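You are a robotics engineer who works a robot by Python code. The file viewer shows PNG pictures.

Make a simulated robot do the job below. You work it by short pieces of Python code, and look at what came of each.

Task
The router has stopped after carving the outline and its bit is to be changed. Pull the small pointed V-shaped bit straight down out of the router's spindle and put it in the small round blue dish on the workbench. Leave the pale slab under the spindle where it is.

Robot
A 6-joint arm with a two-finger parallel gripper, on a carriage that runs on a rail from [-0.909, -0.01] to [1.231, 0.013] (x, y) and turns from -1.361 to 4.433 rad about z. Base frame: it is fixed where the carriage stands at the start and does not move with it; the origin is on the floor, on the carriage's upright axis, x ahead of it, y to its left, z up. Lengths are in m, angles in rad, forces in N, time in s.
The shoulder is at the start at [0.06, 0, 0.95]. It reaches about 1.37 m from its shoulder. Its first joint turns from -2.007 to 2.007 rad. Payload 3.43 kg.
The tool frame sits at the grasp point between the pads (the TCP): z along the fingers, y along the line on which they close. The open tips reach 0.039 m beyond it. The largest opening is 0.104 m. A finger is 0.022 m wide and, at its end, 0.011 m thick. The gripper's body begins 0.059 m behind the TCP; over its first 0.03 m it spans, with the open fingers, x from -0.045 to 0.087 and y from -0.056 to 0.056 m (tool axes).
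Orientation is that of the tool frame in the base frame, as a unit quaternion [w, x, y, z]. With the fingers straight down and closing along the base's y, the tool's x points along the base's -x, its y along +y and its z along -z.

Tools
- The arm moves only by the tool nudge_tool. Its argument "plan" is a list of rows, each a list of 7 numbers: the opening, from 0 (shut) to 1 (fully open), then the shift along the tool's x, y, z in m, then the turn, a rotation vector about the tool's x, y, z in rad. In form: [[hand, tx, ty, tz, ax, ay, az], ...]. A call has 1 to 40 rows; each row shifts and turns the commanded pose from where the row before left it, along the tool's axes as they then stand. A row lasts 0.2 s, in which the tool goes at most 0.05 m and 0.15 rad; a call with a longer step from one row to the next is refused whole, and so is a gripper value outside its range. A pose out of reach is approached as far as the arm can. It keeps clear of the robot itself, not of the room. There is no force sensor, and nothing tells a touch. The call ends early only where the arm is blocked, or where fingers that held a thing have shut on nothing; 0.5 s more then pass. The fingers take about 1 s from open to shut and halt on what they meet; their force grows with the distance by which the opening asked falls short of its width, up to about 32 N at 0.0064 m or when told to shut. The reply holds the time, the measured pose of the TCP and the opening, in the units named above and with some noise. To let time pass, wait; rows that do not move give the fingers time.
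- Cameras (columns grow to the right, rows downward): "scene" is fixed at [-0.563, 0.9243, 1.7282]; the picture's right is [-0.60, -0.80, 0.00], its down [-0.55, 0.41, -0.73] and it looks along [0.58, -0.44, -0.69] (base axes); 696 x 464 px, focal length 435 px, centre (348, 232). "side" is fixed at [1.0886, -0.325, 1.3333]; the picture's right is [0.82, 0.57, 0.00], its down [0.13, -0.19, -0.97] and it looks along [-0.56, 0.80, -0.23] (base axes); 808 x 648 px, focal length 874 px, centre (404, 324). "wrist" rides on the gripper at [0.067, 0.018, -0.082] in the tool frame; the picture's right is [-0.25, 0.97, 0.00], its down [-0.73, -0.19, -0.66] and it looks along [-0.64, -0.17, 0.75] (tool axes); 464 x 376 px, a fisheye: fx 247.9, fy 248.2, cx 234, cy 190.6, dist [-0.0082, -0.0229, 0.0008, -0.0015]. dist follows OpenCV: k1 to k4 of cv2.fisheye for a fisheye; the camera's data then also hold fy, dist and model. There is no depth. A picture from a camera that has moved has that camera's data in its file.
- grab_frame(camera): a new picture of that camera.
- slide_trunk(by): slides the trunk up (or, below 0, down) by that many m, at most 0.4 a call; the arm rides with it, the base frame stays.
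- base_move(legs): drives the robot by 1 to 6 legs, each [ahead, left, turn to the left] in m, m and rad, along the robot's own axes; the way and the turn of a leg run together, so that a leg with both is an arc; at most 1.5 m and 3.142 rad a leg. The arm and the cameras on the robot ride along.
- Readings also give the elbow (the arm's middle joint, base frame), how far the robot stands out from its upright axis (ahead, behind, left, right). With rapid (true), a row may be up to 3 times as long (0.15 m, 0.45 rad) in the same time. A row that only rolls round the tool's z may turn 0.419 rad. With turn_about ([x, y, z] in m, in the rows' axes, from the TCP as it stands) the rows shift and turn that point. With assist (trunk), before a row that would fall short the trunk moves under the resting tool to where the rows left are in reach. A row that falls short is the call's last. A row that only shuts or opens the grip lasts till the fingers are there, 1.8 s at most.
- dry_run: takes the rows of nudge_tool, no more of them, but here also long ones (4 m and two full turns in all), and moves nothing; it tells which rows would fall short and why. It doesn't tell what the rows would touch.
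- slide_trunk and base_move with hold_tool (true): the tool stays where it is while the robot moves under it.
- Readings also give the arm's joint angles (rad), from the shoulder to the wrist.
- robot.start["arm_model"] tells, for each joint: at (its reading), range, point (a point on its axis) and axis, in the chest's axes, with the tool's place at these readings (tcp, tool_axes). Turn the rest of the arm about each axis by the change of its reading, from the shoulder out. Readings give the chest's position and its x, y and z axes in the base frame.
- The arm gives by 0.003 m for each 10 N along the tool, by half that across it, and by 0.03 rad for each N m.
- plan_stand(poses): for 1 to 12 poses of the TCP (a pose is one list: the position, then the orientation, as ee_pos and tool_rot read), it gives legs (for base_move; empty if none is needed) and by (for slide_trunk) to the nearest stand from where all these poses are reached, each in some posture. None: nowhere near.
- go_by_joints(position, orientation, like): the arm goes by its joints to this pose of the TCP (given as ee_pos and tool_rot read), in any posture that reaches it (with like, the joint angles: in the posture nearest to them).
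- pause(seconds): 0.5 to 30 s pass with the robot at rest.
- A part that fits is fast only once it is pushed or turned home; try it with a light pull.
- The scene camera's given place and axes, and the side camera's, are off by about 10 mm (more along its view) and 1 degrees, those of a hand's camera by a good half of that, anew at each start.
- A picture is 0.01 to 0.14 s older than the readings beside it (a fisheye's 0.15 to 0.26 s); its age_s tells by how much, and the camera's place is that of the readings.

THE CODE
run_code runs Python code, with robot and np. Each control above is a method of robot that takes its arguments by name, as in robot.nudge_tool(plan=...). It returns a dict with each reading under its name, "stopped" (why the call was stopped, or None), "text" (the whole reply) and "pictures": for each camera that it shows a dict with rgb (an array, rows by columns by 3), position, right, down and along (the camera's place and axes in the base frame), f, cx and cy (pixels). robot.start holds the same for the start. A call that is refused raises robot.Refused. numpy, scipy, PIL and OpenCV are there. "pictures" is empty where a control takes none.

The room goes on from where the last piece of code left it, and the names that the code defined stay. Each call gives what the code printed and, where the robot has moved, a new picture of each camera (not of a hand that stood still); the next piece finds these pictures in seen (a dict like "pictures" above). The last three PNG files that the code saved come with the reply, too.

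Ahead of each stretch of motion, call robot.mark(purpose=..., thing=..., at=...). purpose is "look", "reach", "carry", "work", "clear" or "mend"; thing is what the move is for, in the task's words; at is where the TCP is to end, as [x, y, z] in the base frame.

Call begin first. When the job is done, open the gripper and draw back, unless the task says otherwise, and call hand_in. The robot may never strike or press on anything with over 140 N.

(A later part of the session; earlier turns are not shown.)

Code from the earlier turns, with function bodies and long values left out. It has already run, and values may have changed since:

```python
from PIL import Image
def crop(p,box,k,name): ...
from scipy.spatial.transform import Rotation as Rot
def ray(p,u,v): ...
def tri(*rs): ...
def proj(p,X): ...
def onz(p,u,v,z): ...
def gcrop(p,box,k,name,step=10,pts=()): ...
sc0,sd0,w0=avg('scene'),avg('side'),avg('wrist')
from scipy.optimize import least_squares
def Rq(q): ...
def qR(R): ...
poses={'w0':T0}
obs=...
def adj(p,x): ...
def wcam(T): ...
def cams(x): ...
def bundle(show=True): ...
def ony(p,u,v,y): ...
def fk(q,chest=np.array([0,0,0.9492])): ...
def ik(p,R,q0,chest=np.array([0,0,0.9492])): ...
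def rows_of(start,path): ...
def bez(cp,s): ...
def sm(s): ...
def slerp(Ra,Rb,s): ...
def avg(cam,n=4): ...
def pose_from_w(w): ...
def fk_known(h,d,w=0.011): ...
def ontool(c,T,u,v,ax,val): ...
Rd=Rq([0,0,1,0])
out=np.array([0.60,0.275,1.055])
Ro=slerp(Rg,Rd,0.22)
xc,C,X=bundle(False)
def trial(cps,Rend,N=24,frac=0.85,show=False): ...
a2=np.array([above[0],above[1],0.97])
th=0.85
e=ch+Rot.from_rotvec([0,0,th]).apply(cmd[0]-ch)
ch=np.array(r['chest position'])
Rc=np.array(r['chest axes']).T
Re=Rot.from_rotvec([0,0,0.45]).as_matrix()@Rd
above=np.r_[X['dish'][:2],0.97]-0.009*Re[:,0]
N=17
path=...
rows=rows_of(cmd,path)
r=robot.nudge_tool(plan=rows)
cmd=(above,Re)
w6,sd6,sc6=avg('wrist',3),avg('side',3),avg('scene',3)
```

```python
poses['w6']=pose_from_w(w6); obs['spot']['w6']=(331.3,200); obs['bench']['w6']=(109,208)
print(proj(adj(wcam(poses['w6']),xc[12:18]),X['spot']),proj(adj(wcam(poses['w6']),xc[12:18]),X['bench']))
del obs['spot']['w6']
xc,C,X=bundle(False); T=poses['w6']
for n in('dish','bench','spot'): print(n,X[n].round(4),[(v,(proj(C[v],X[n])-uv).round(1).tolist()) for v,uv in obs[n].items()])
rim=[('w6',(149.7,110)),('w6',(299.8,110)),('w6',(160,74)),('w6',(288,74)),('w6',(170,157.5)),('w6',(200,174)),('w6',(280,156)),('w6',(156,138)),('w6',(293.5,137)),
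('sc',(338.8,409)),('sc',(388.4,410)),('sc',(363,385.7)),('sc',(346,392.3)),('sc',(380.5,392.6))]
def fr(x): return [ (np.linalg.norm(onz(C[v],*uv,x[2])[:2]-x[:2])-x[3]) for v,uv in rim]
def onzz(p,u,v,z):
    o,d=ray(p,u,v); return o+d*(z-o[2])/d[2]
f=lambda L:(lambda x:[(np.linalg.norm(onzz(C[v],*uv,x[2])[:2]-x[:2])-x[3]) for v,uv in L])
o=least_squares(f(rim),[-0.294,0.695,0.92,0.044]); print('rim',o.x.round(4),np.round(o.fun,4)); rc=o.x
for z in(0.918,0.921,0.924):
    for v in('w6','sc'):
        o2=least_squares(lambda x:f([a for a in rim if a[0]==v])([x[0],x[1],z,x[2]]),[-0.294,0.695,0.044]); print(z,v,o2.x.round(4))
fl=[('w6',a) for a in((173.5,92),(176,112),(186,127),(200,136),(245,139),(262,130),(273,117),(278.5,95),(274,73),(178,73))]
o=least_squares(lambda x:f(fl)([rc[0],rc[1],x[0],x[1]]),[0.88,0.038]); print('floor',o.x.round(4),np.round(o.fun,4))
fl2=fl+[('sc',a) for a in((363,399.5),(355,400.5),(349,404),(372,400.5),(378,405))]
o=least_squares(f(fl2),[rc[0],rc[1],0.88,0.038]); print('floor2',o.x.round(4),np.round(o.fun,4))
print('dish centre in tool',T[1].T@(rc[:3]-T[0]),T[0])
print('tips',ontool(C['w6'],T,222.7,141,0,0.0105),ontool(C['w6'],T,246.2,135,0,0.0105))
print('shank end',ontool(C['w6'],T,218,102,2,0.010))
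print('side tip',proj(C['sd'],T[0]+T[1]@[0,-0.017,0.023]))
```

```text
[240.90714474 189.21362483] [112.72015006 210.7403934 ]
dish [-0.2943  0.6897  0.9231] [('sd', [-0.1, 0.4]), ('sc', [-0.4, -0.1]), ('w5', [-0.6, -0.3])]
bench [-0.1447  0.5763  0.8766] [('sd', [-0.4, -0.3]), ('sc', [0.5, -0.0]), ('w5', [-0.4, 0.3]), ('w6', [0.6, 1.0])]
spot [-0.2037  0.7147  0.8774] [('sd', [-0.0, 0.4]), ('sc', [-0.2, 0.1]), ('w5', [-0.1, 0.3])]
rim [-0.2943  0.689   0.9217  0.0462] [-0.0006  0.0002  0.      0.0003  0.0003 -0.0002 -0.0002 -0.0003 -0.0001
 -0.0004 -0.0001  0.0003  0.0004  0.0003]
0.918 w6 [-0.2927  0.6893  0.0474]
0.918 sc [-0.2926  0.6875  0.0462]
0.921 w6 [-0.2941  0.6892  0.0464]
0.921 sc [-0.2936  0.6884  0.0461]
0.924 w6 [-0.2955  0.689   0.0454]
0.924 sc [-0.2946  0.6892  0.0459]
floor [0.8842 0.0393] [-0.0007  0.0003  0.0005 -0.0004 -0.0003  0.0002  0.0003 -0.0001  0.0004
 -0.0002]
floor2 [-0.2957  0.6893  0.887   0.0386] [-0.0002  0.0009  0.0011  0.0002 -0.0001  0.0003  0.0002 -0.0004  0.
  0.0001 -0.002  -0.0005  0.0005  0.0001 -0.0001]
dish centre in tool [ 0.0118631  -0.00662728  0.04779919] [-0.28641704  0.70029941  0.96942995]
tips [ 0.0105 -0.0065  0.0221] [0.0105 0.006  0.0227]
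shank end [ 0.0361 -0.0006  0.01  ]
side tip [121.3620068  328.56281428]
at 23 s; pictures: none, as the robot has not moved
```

```python
dl=np.array([0.002,-0.0063,0.0595]); N=9
path=[(cmd[0]+Re@(dl*np.array([sm(i/N/0.55),sm(i/N/0.55),sm(i/N)])),Re,0) for i in range(1,N+1)]
low=path[-1][0]
robot.mark(purpose='carry',thing='V-shaped bit',at=(T[0]+Re@dl).round(4).tolist())
r=robot.nudge_tool(plan=rows_of(cmd,path)); print(r['text']); cmd=(low,Re)
w7,sd7=avg('wrist',3),avg('side',3)
gcrop(w7,(90,40,390,310),4,'a.png')
gcrop(sd7,(70,270,180,380),8,'b.png',5)
```

```text
rows 9 max step 0.0099 0.0
clock: 25.2
ee_pos: [-0.2862, 0.6934, 0.9104]
tool_rot: [-0.001, -0.226, 0.974, 0.0]
gripper_width: 0.0114
joint angles: [-0.311, 0.607, 0.0, 1.974, 0.003, 0.56, 0.698]
elbow: [-0.4022, 0.4303, 1.4884]
joints allow a turn about the tool's z of: [2.269, -3.665]
trunk travel left (down, up): [-0.565, 0.425]
robot x, y, heading: [-0.6149, -0.0075, 0.841]
stands out: [1.493, 0.452, 0.479, 1.629]
chest position: [-0.6148, -0.0062, 0.9503]
chest axes: [[0.6635, 0.7482, 0.0001], [-0.7482, 0.6635, 0.0], [0.0, -0.0001, 1.0]]
at 25 s; pictures: scene, wrist, side, a.png, b.png
```

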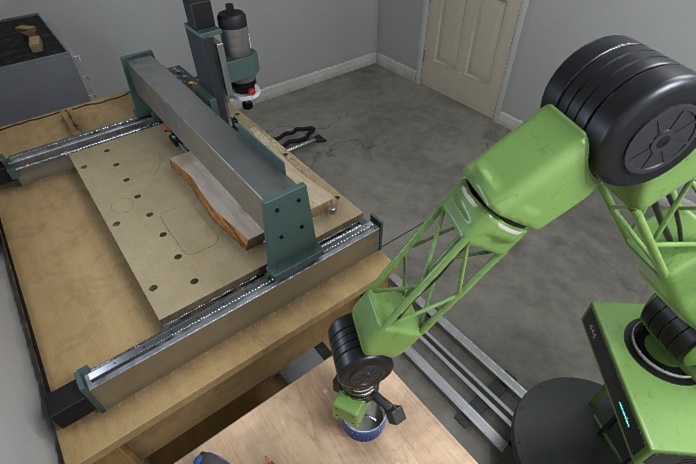

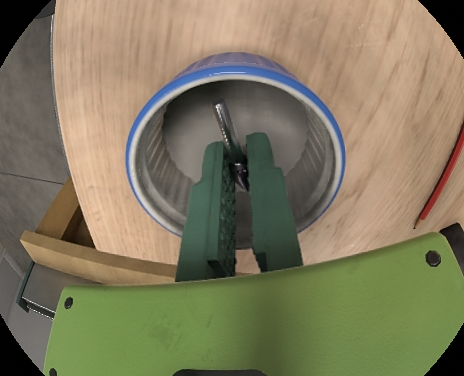

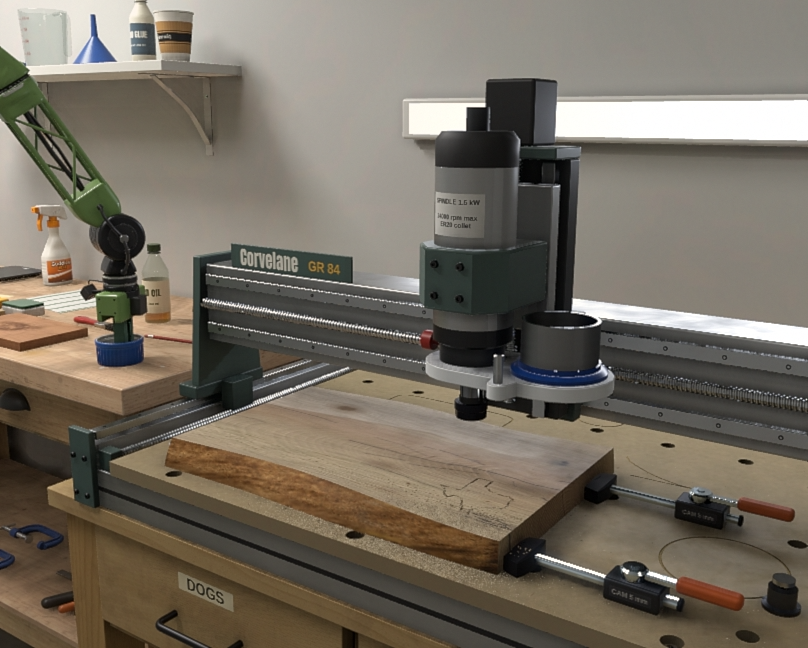

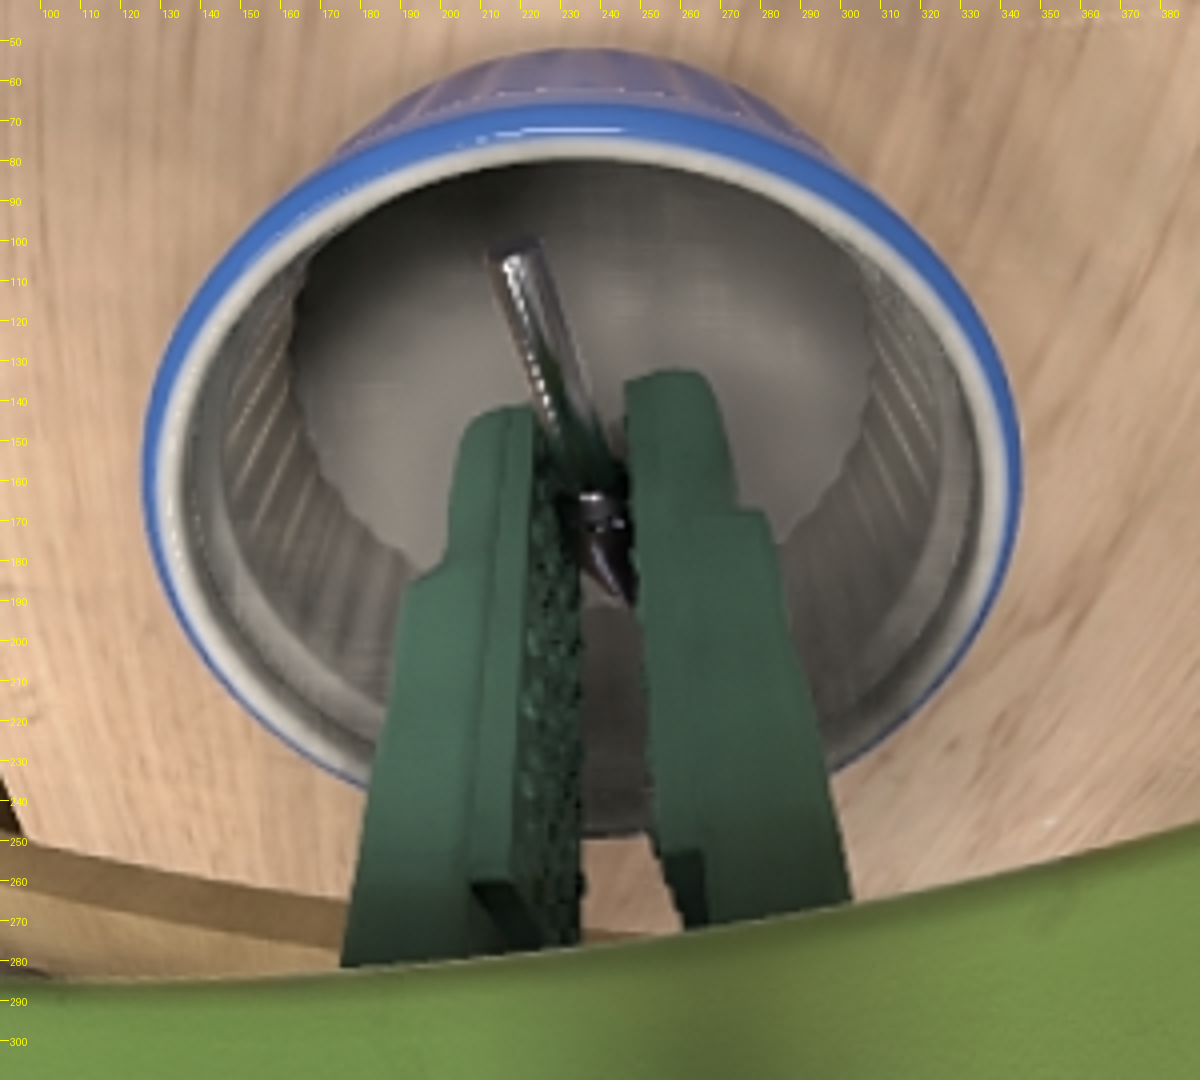

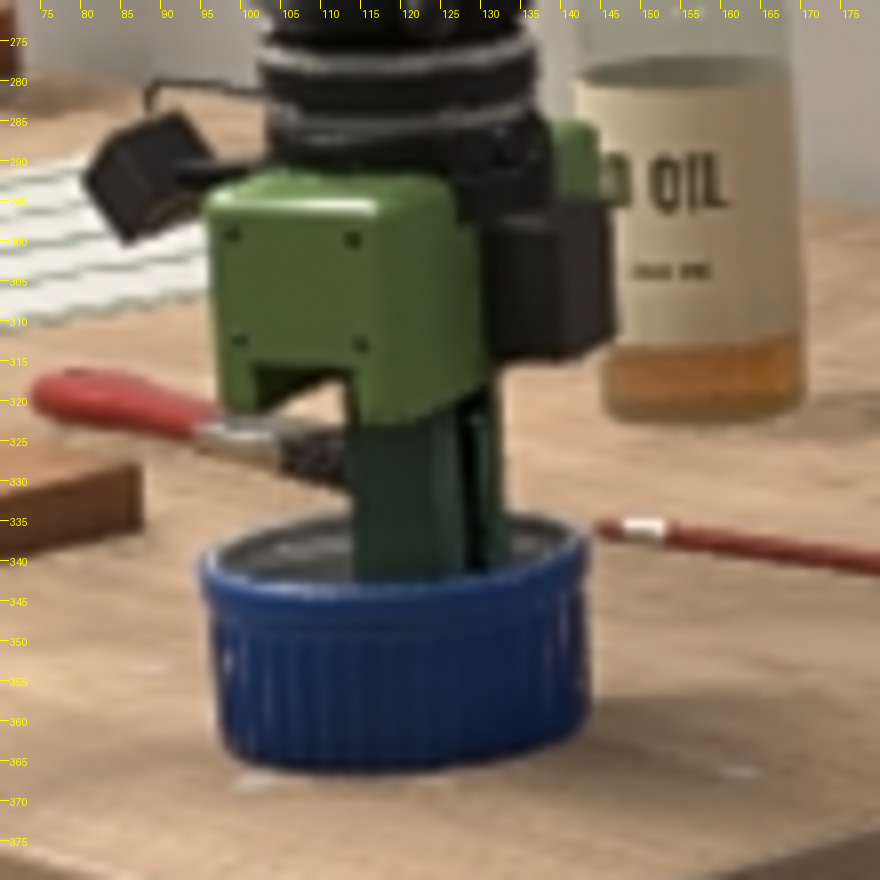

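```python
robot.mark(purpose='clear',thing='V-shaped bit',at=r['ee_pos'])
r=robot.nudge_tool(plan=[[0.2,0,0,0,0,0,0]]); print(r['text'])
w8=avg('wrist',2); gcrop(w8,(90,40,390,310),4,'a.png')
```

```text
clock: 25.8
ee_pos: [-0.2857, 0.693, 0.9118]
tool_rot: [0.0, -0.226, 0.974, 0.0]
gripper_width: 0.02
joint angles: [-0.311, 0.606, 0.0, 1.974, 0.002, 0.562, 0.698]
elbow: [-0.4, 0.4294, 1.4914]
joints allow a turn about the tool's z of: [2.269, -3.665]
trunk travel left (down, up): [-0.565, 0.425]
robot x, y, heading: [-0.6149, -0.0075, 0.841]
stands out: [1.493, 0.452, 0.479, 1.629]
chest position: [-0.6149, -0.0063, 0.9504]
chest axes: [[0.6635, 0.7482, 0.0003], [-0.7482, 0.6635, 0.0], [-0.0002, -0.0002, 1.0]]
at 26 s; pictures: scene, wrist, side, a.png
```

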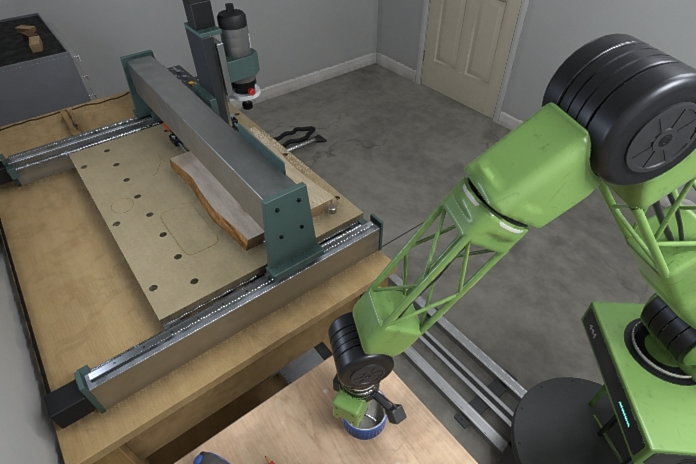

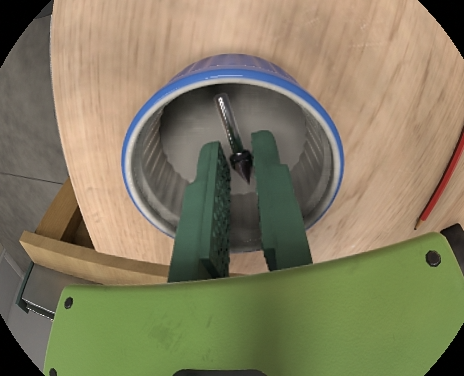

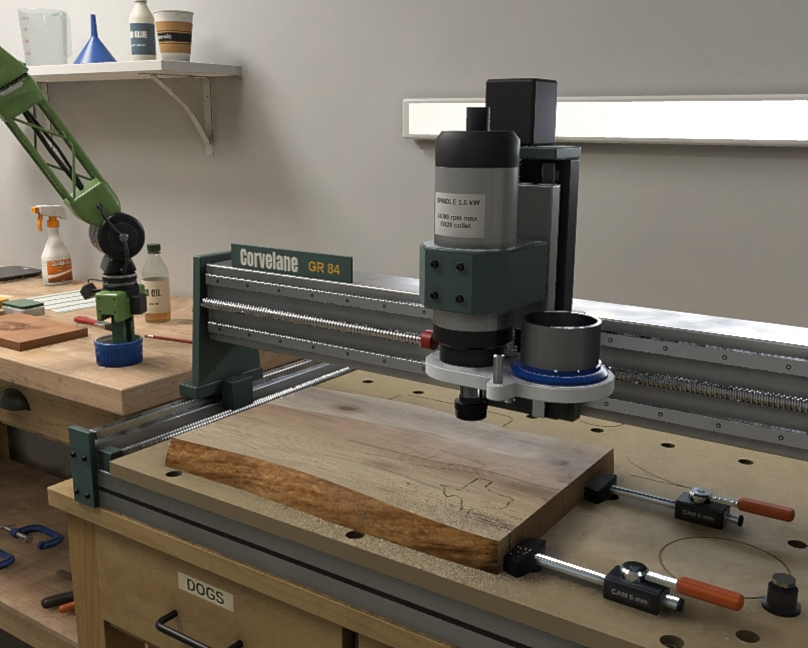

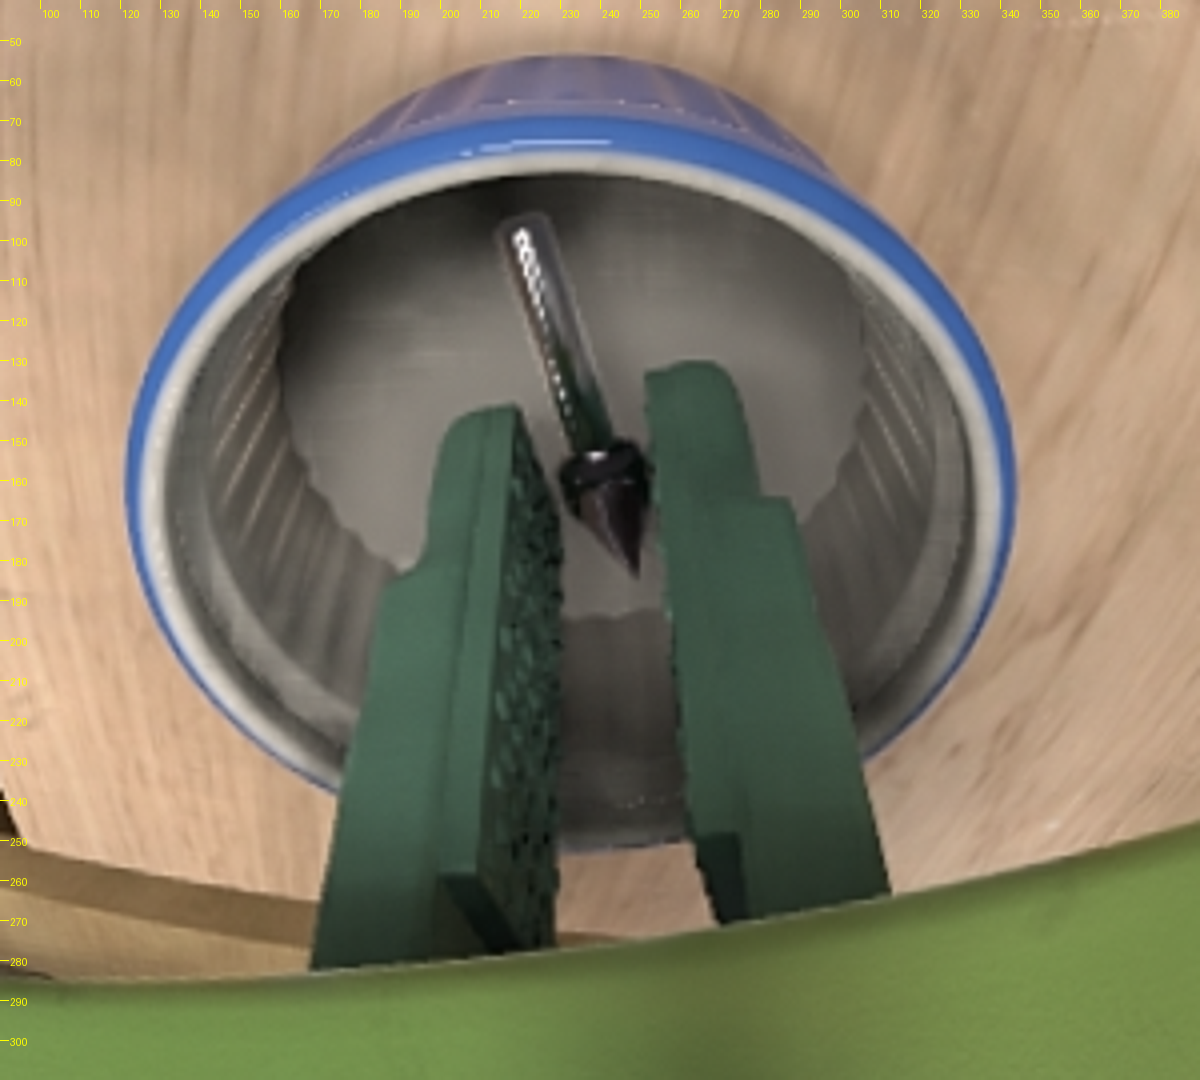

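```python
up=low+np.array([-0.01,-0.05,0.16]); N=12
path=[]
for i in range(1,N+1):
    p=bez([low,low+[0,0,0.08],low+[0,0,0.14],up],sm(i/N)); path.append((p,Re,0.2 if i<=5 else min(1,0.2+0.16*(i-5))))
print([(p-low).round(3).tolist() for p,_,_ in path])
rows=rows_of(cmd,path); d=robot.dry_run(plan=rows)['text']; print(d); assert 'every row' in d
robot.mark(purpose='clear',thing='V-shaped bit',at=up.round(4).tolist())
r=robot.nudge_tool(plan=rows); print(r['text']); cmd=(up,Re)
w9,sc9,sd9=avg('wrist',2),avg('scene',3),avg('side',3)
gcrop(sc9,(325,375,405,450),10,'a.png',5)
gcrop(w9,(170,0,370,160),5,'b.png')
Image.fromarray(np.clip(np.abs(sd9['rgb']-sd0['rgb'])*4,0,255).astype(np.uint8)).save('c.png')
```

```text
[[-0.0, -0.0, 0.005], [-0.0, -0.0, 0.017], [-0.0, -0.0, 0.036], [-0.0, -0.001, 0.058], [-0.001, -0.003, 0.081], [-0.001, -0.006, 0.102], [-0.002, -0.012, 0.122], [-0.004, -0.02, 0.137], [-0.006, -0.03, 0.148], [-0.008, -0.04, 0.155], [-0.009, -0.047, 0.159], [-0.01, -0.05, 0.16]]
rows 12 max step 0.023 0.0
every row is in reach
clock: 28.6
ee_pos: [-0.2944, 0.6418, 1.0698]
tool_rot: [0.001, -0.227, 0.974, 0.003]
gripper_width: 0.1037
joint angles: [-0.291, 0.386, 0.0, 1.96, 0.002, 0.791, 0.679]
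elbow: [-0.4488, 0.3144, 1.5724]
joints allow a turn about the tool's z of: [2.269, -3.665]
trunk travel left (down, up): [-0.565, 0.425]
robot x, y, heading: [-0.6149, -0.0075, 0.841]
stands out: [1.493, 0.452, 0.479, 1.629]
chest position: [-0.6147, -0.0063, 0.9503]
chest axes: [[0.6635, 0.7482, 0.0002], [-0.7482, 0.6635, 0.0001], [0.0, -0.0002, 1.0]]
at 29 s; pictures: scene, wrist, side, a.png, b.png, c.png
```

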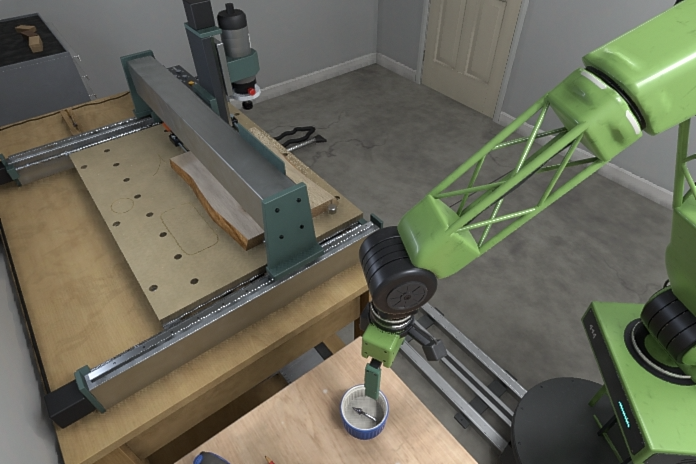

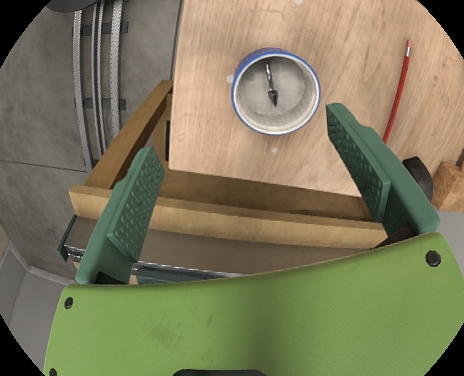

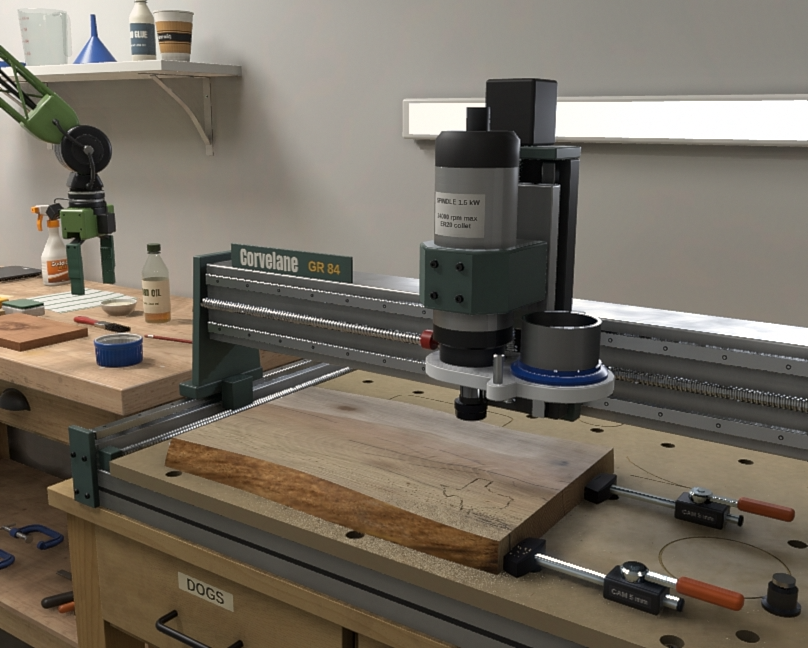

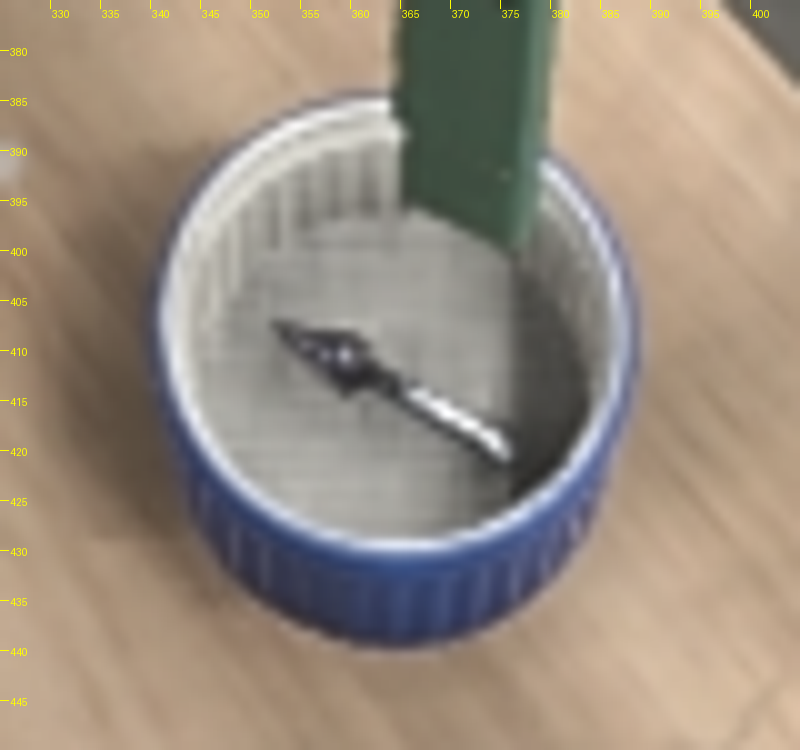

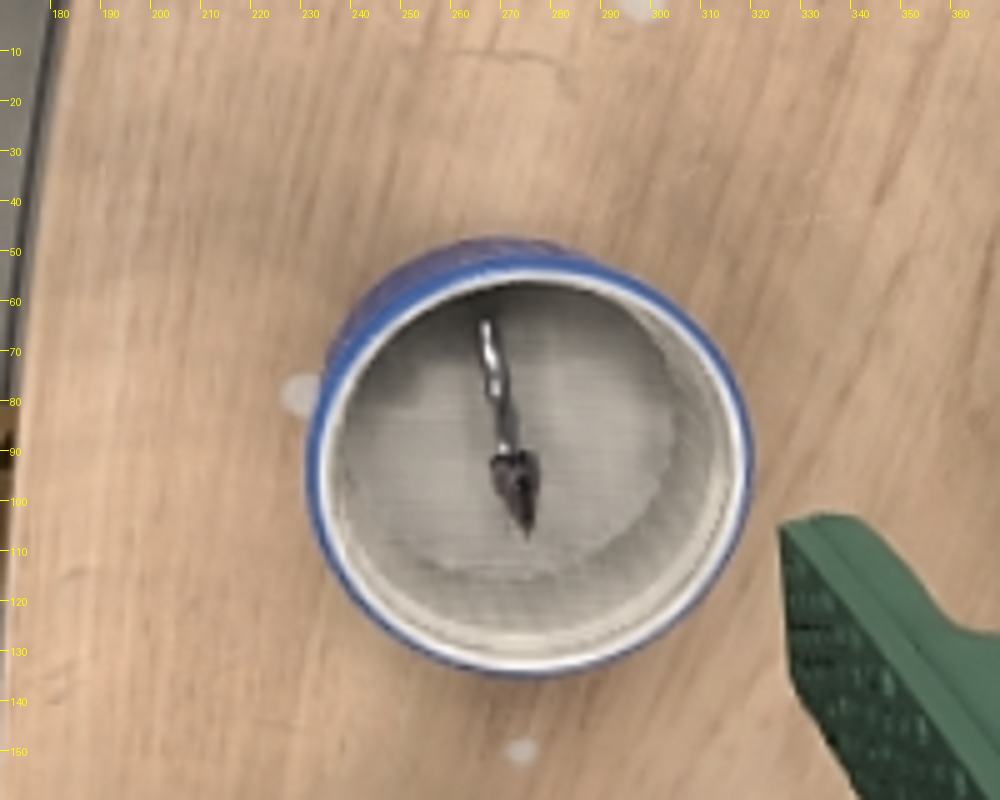

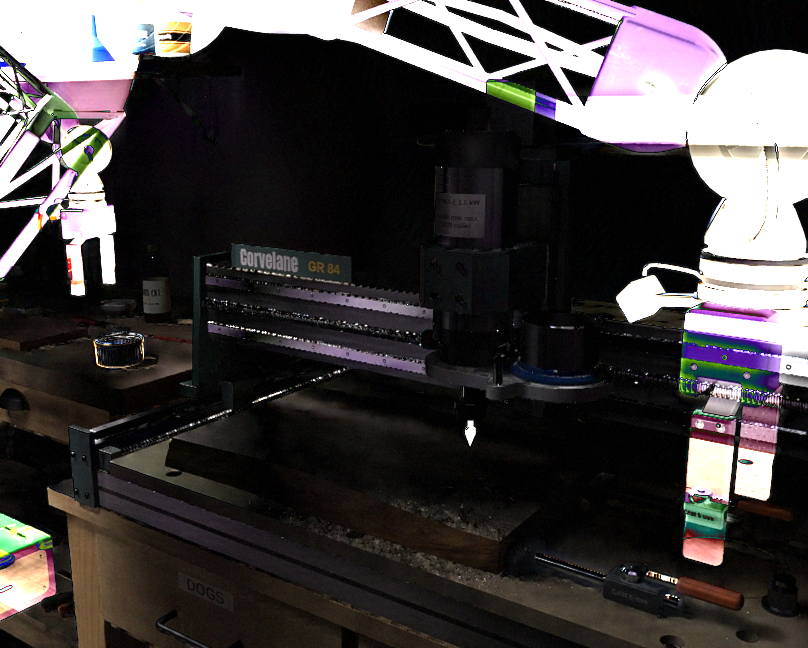

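Request:
hand_in()

```text
Handed in.
```

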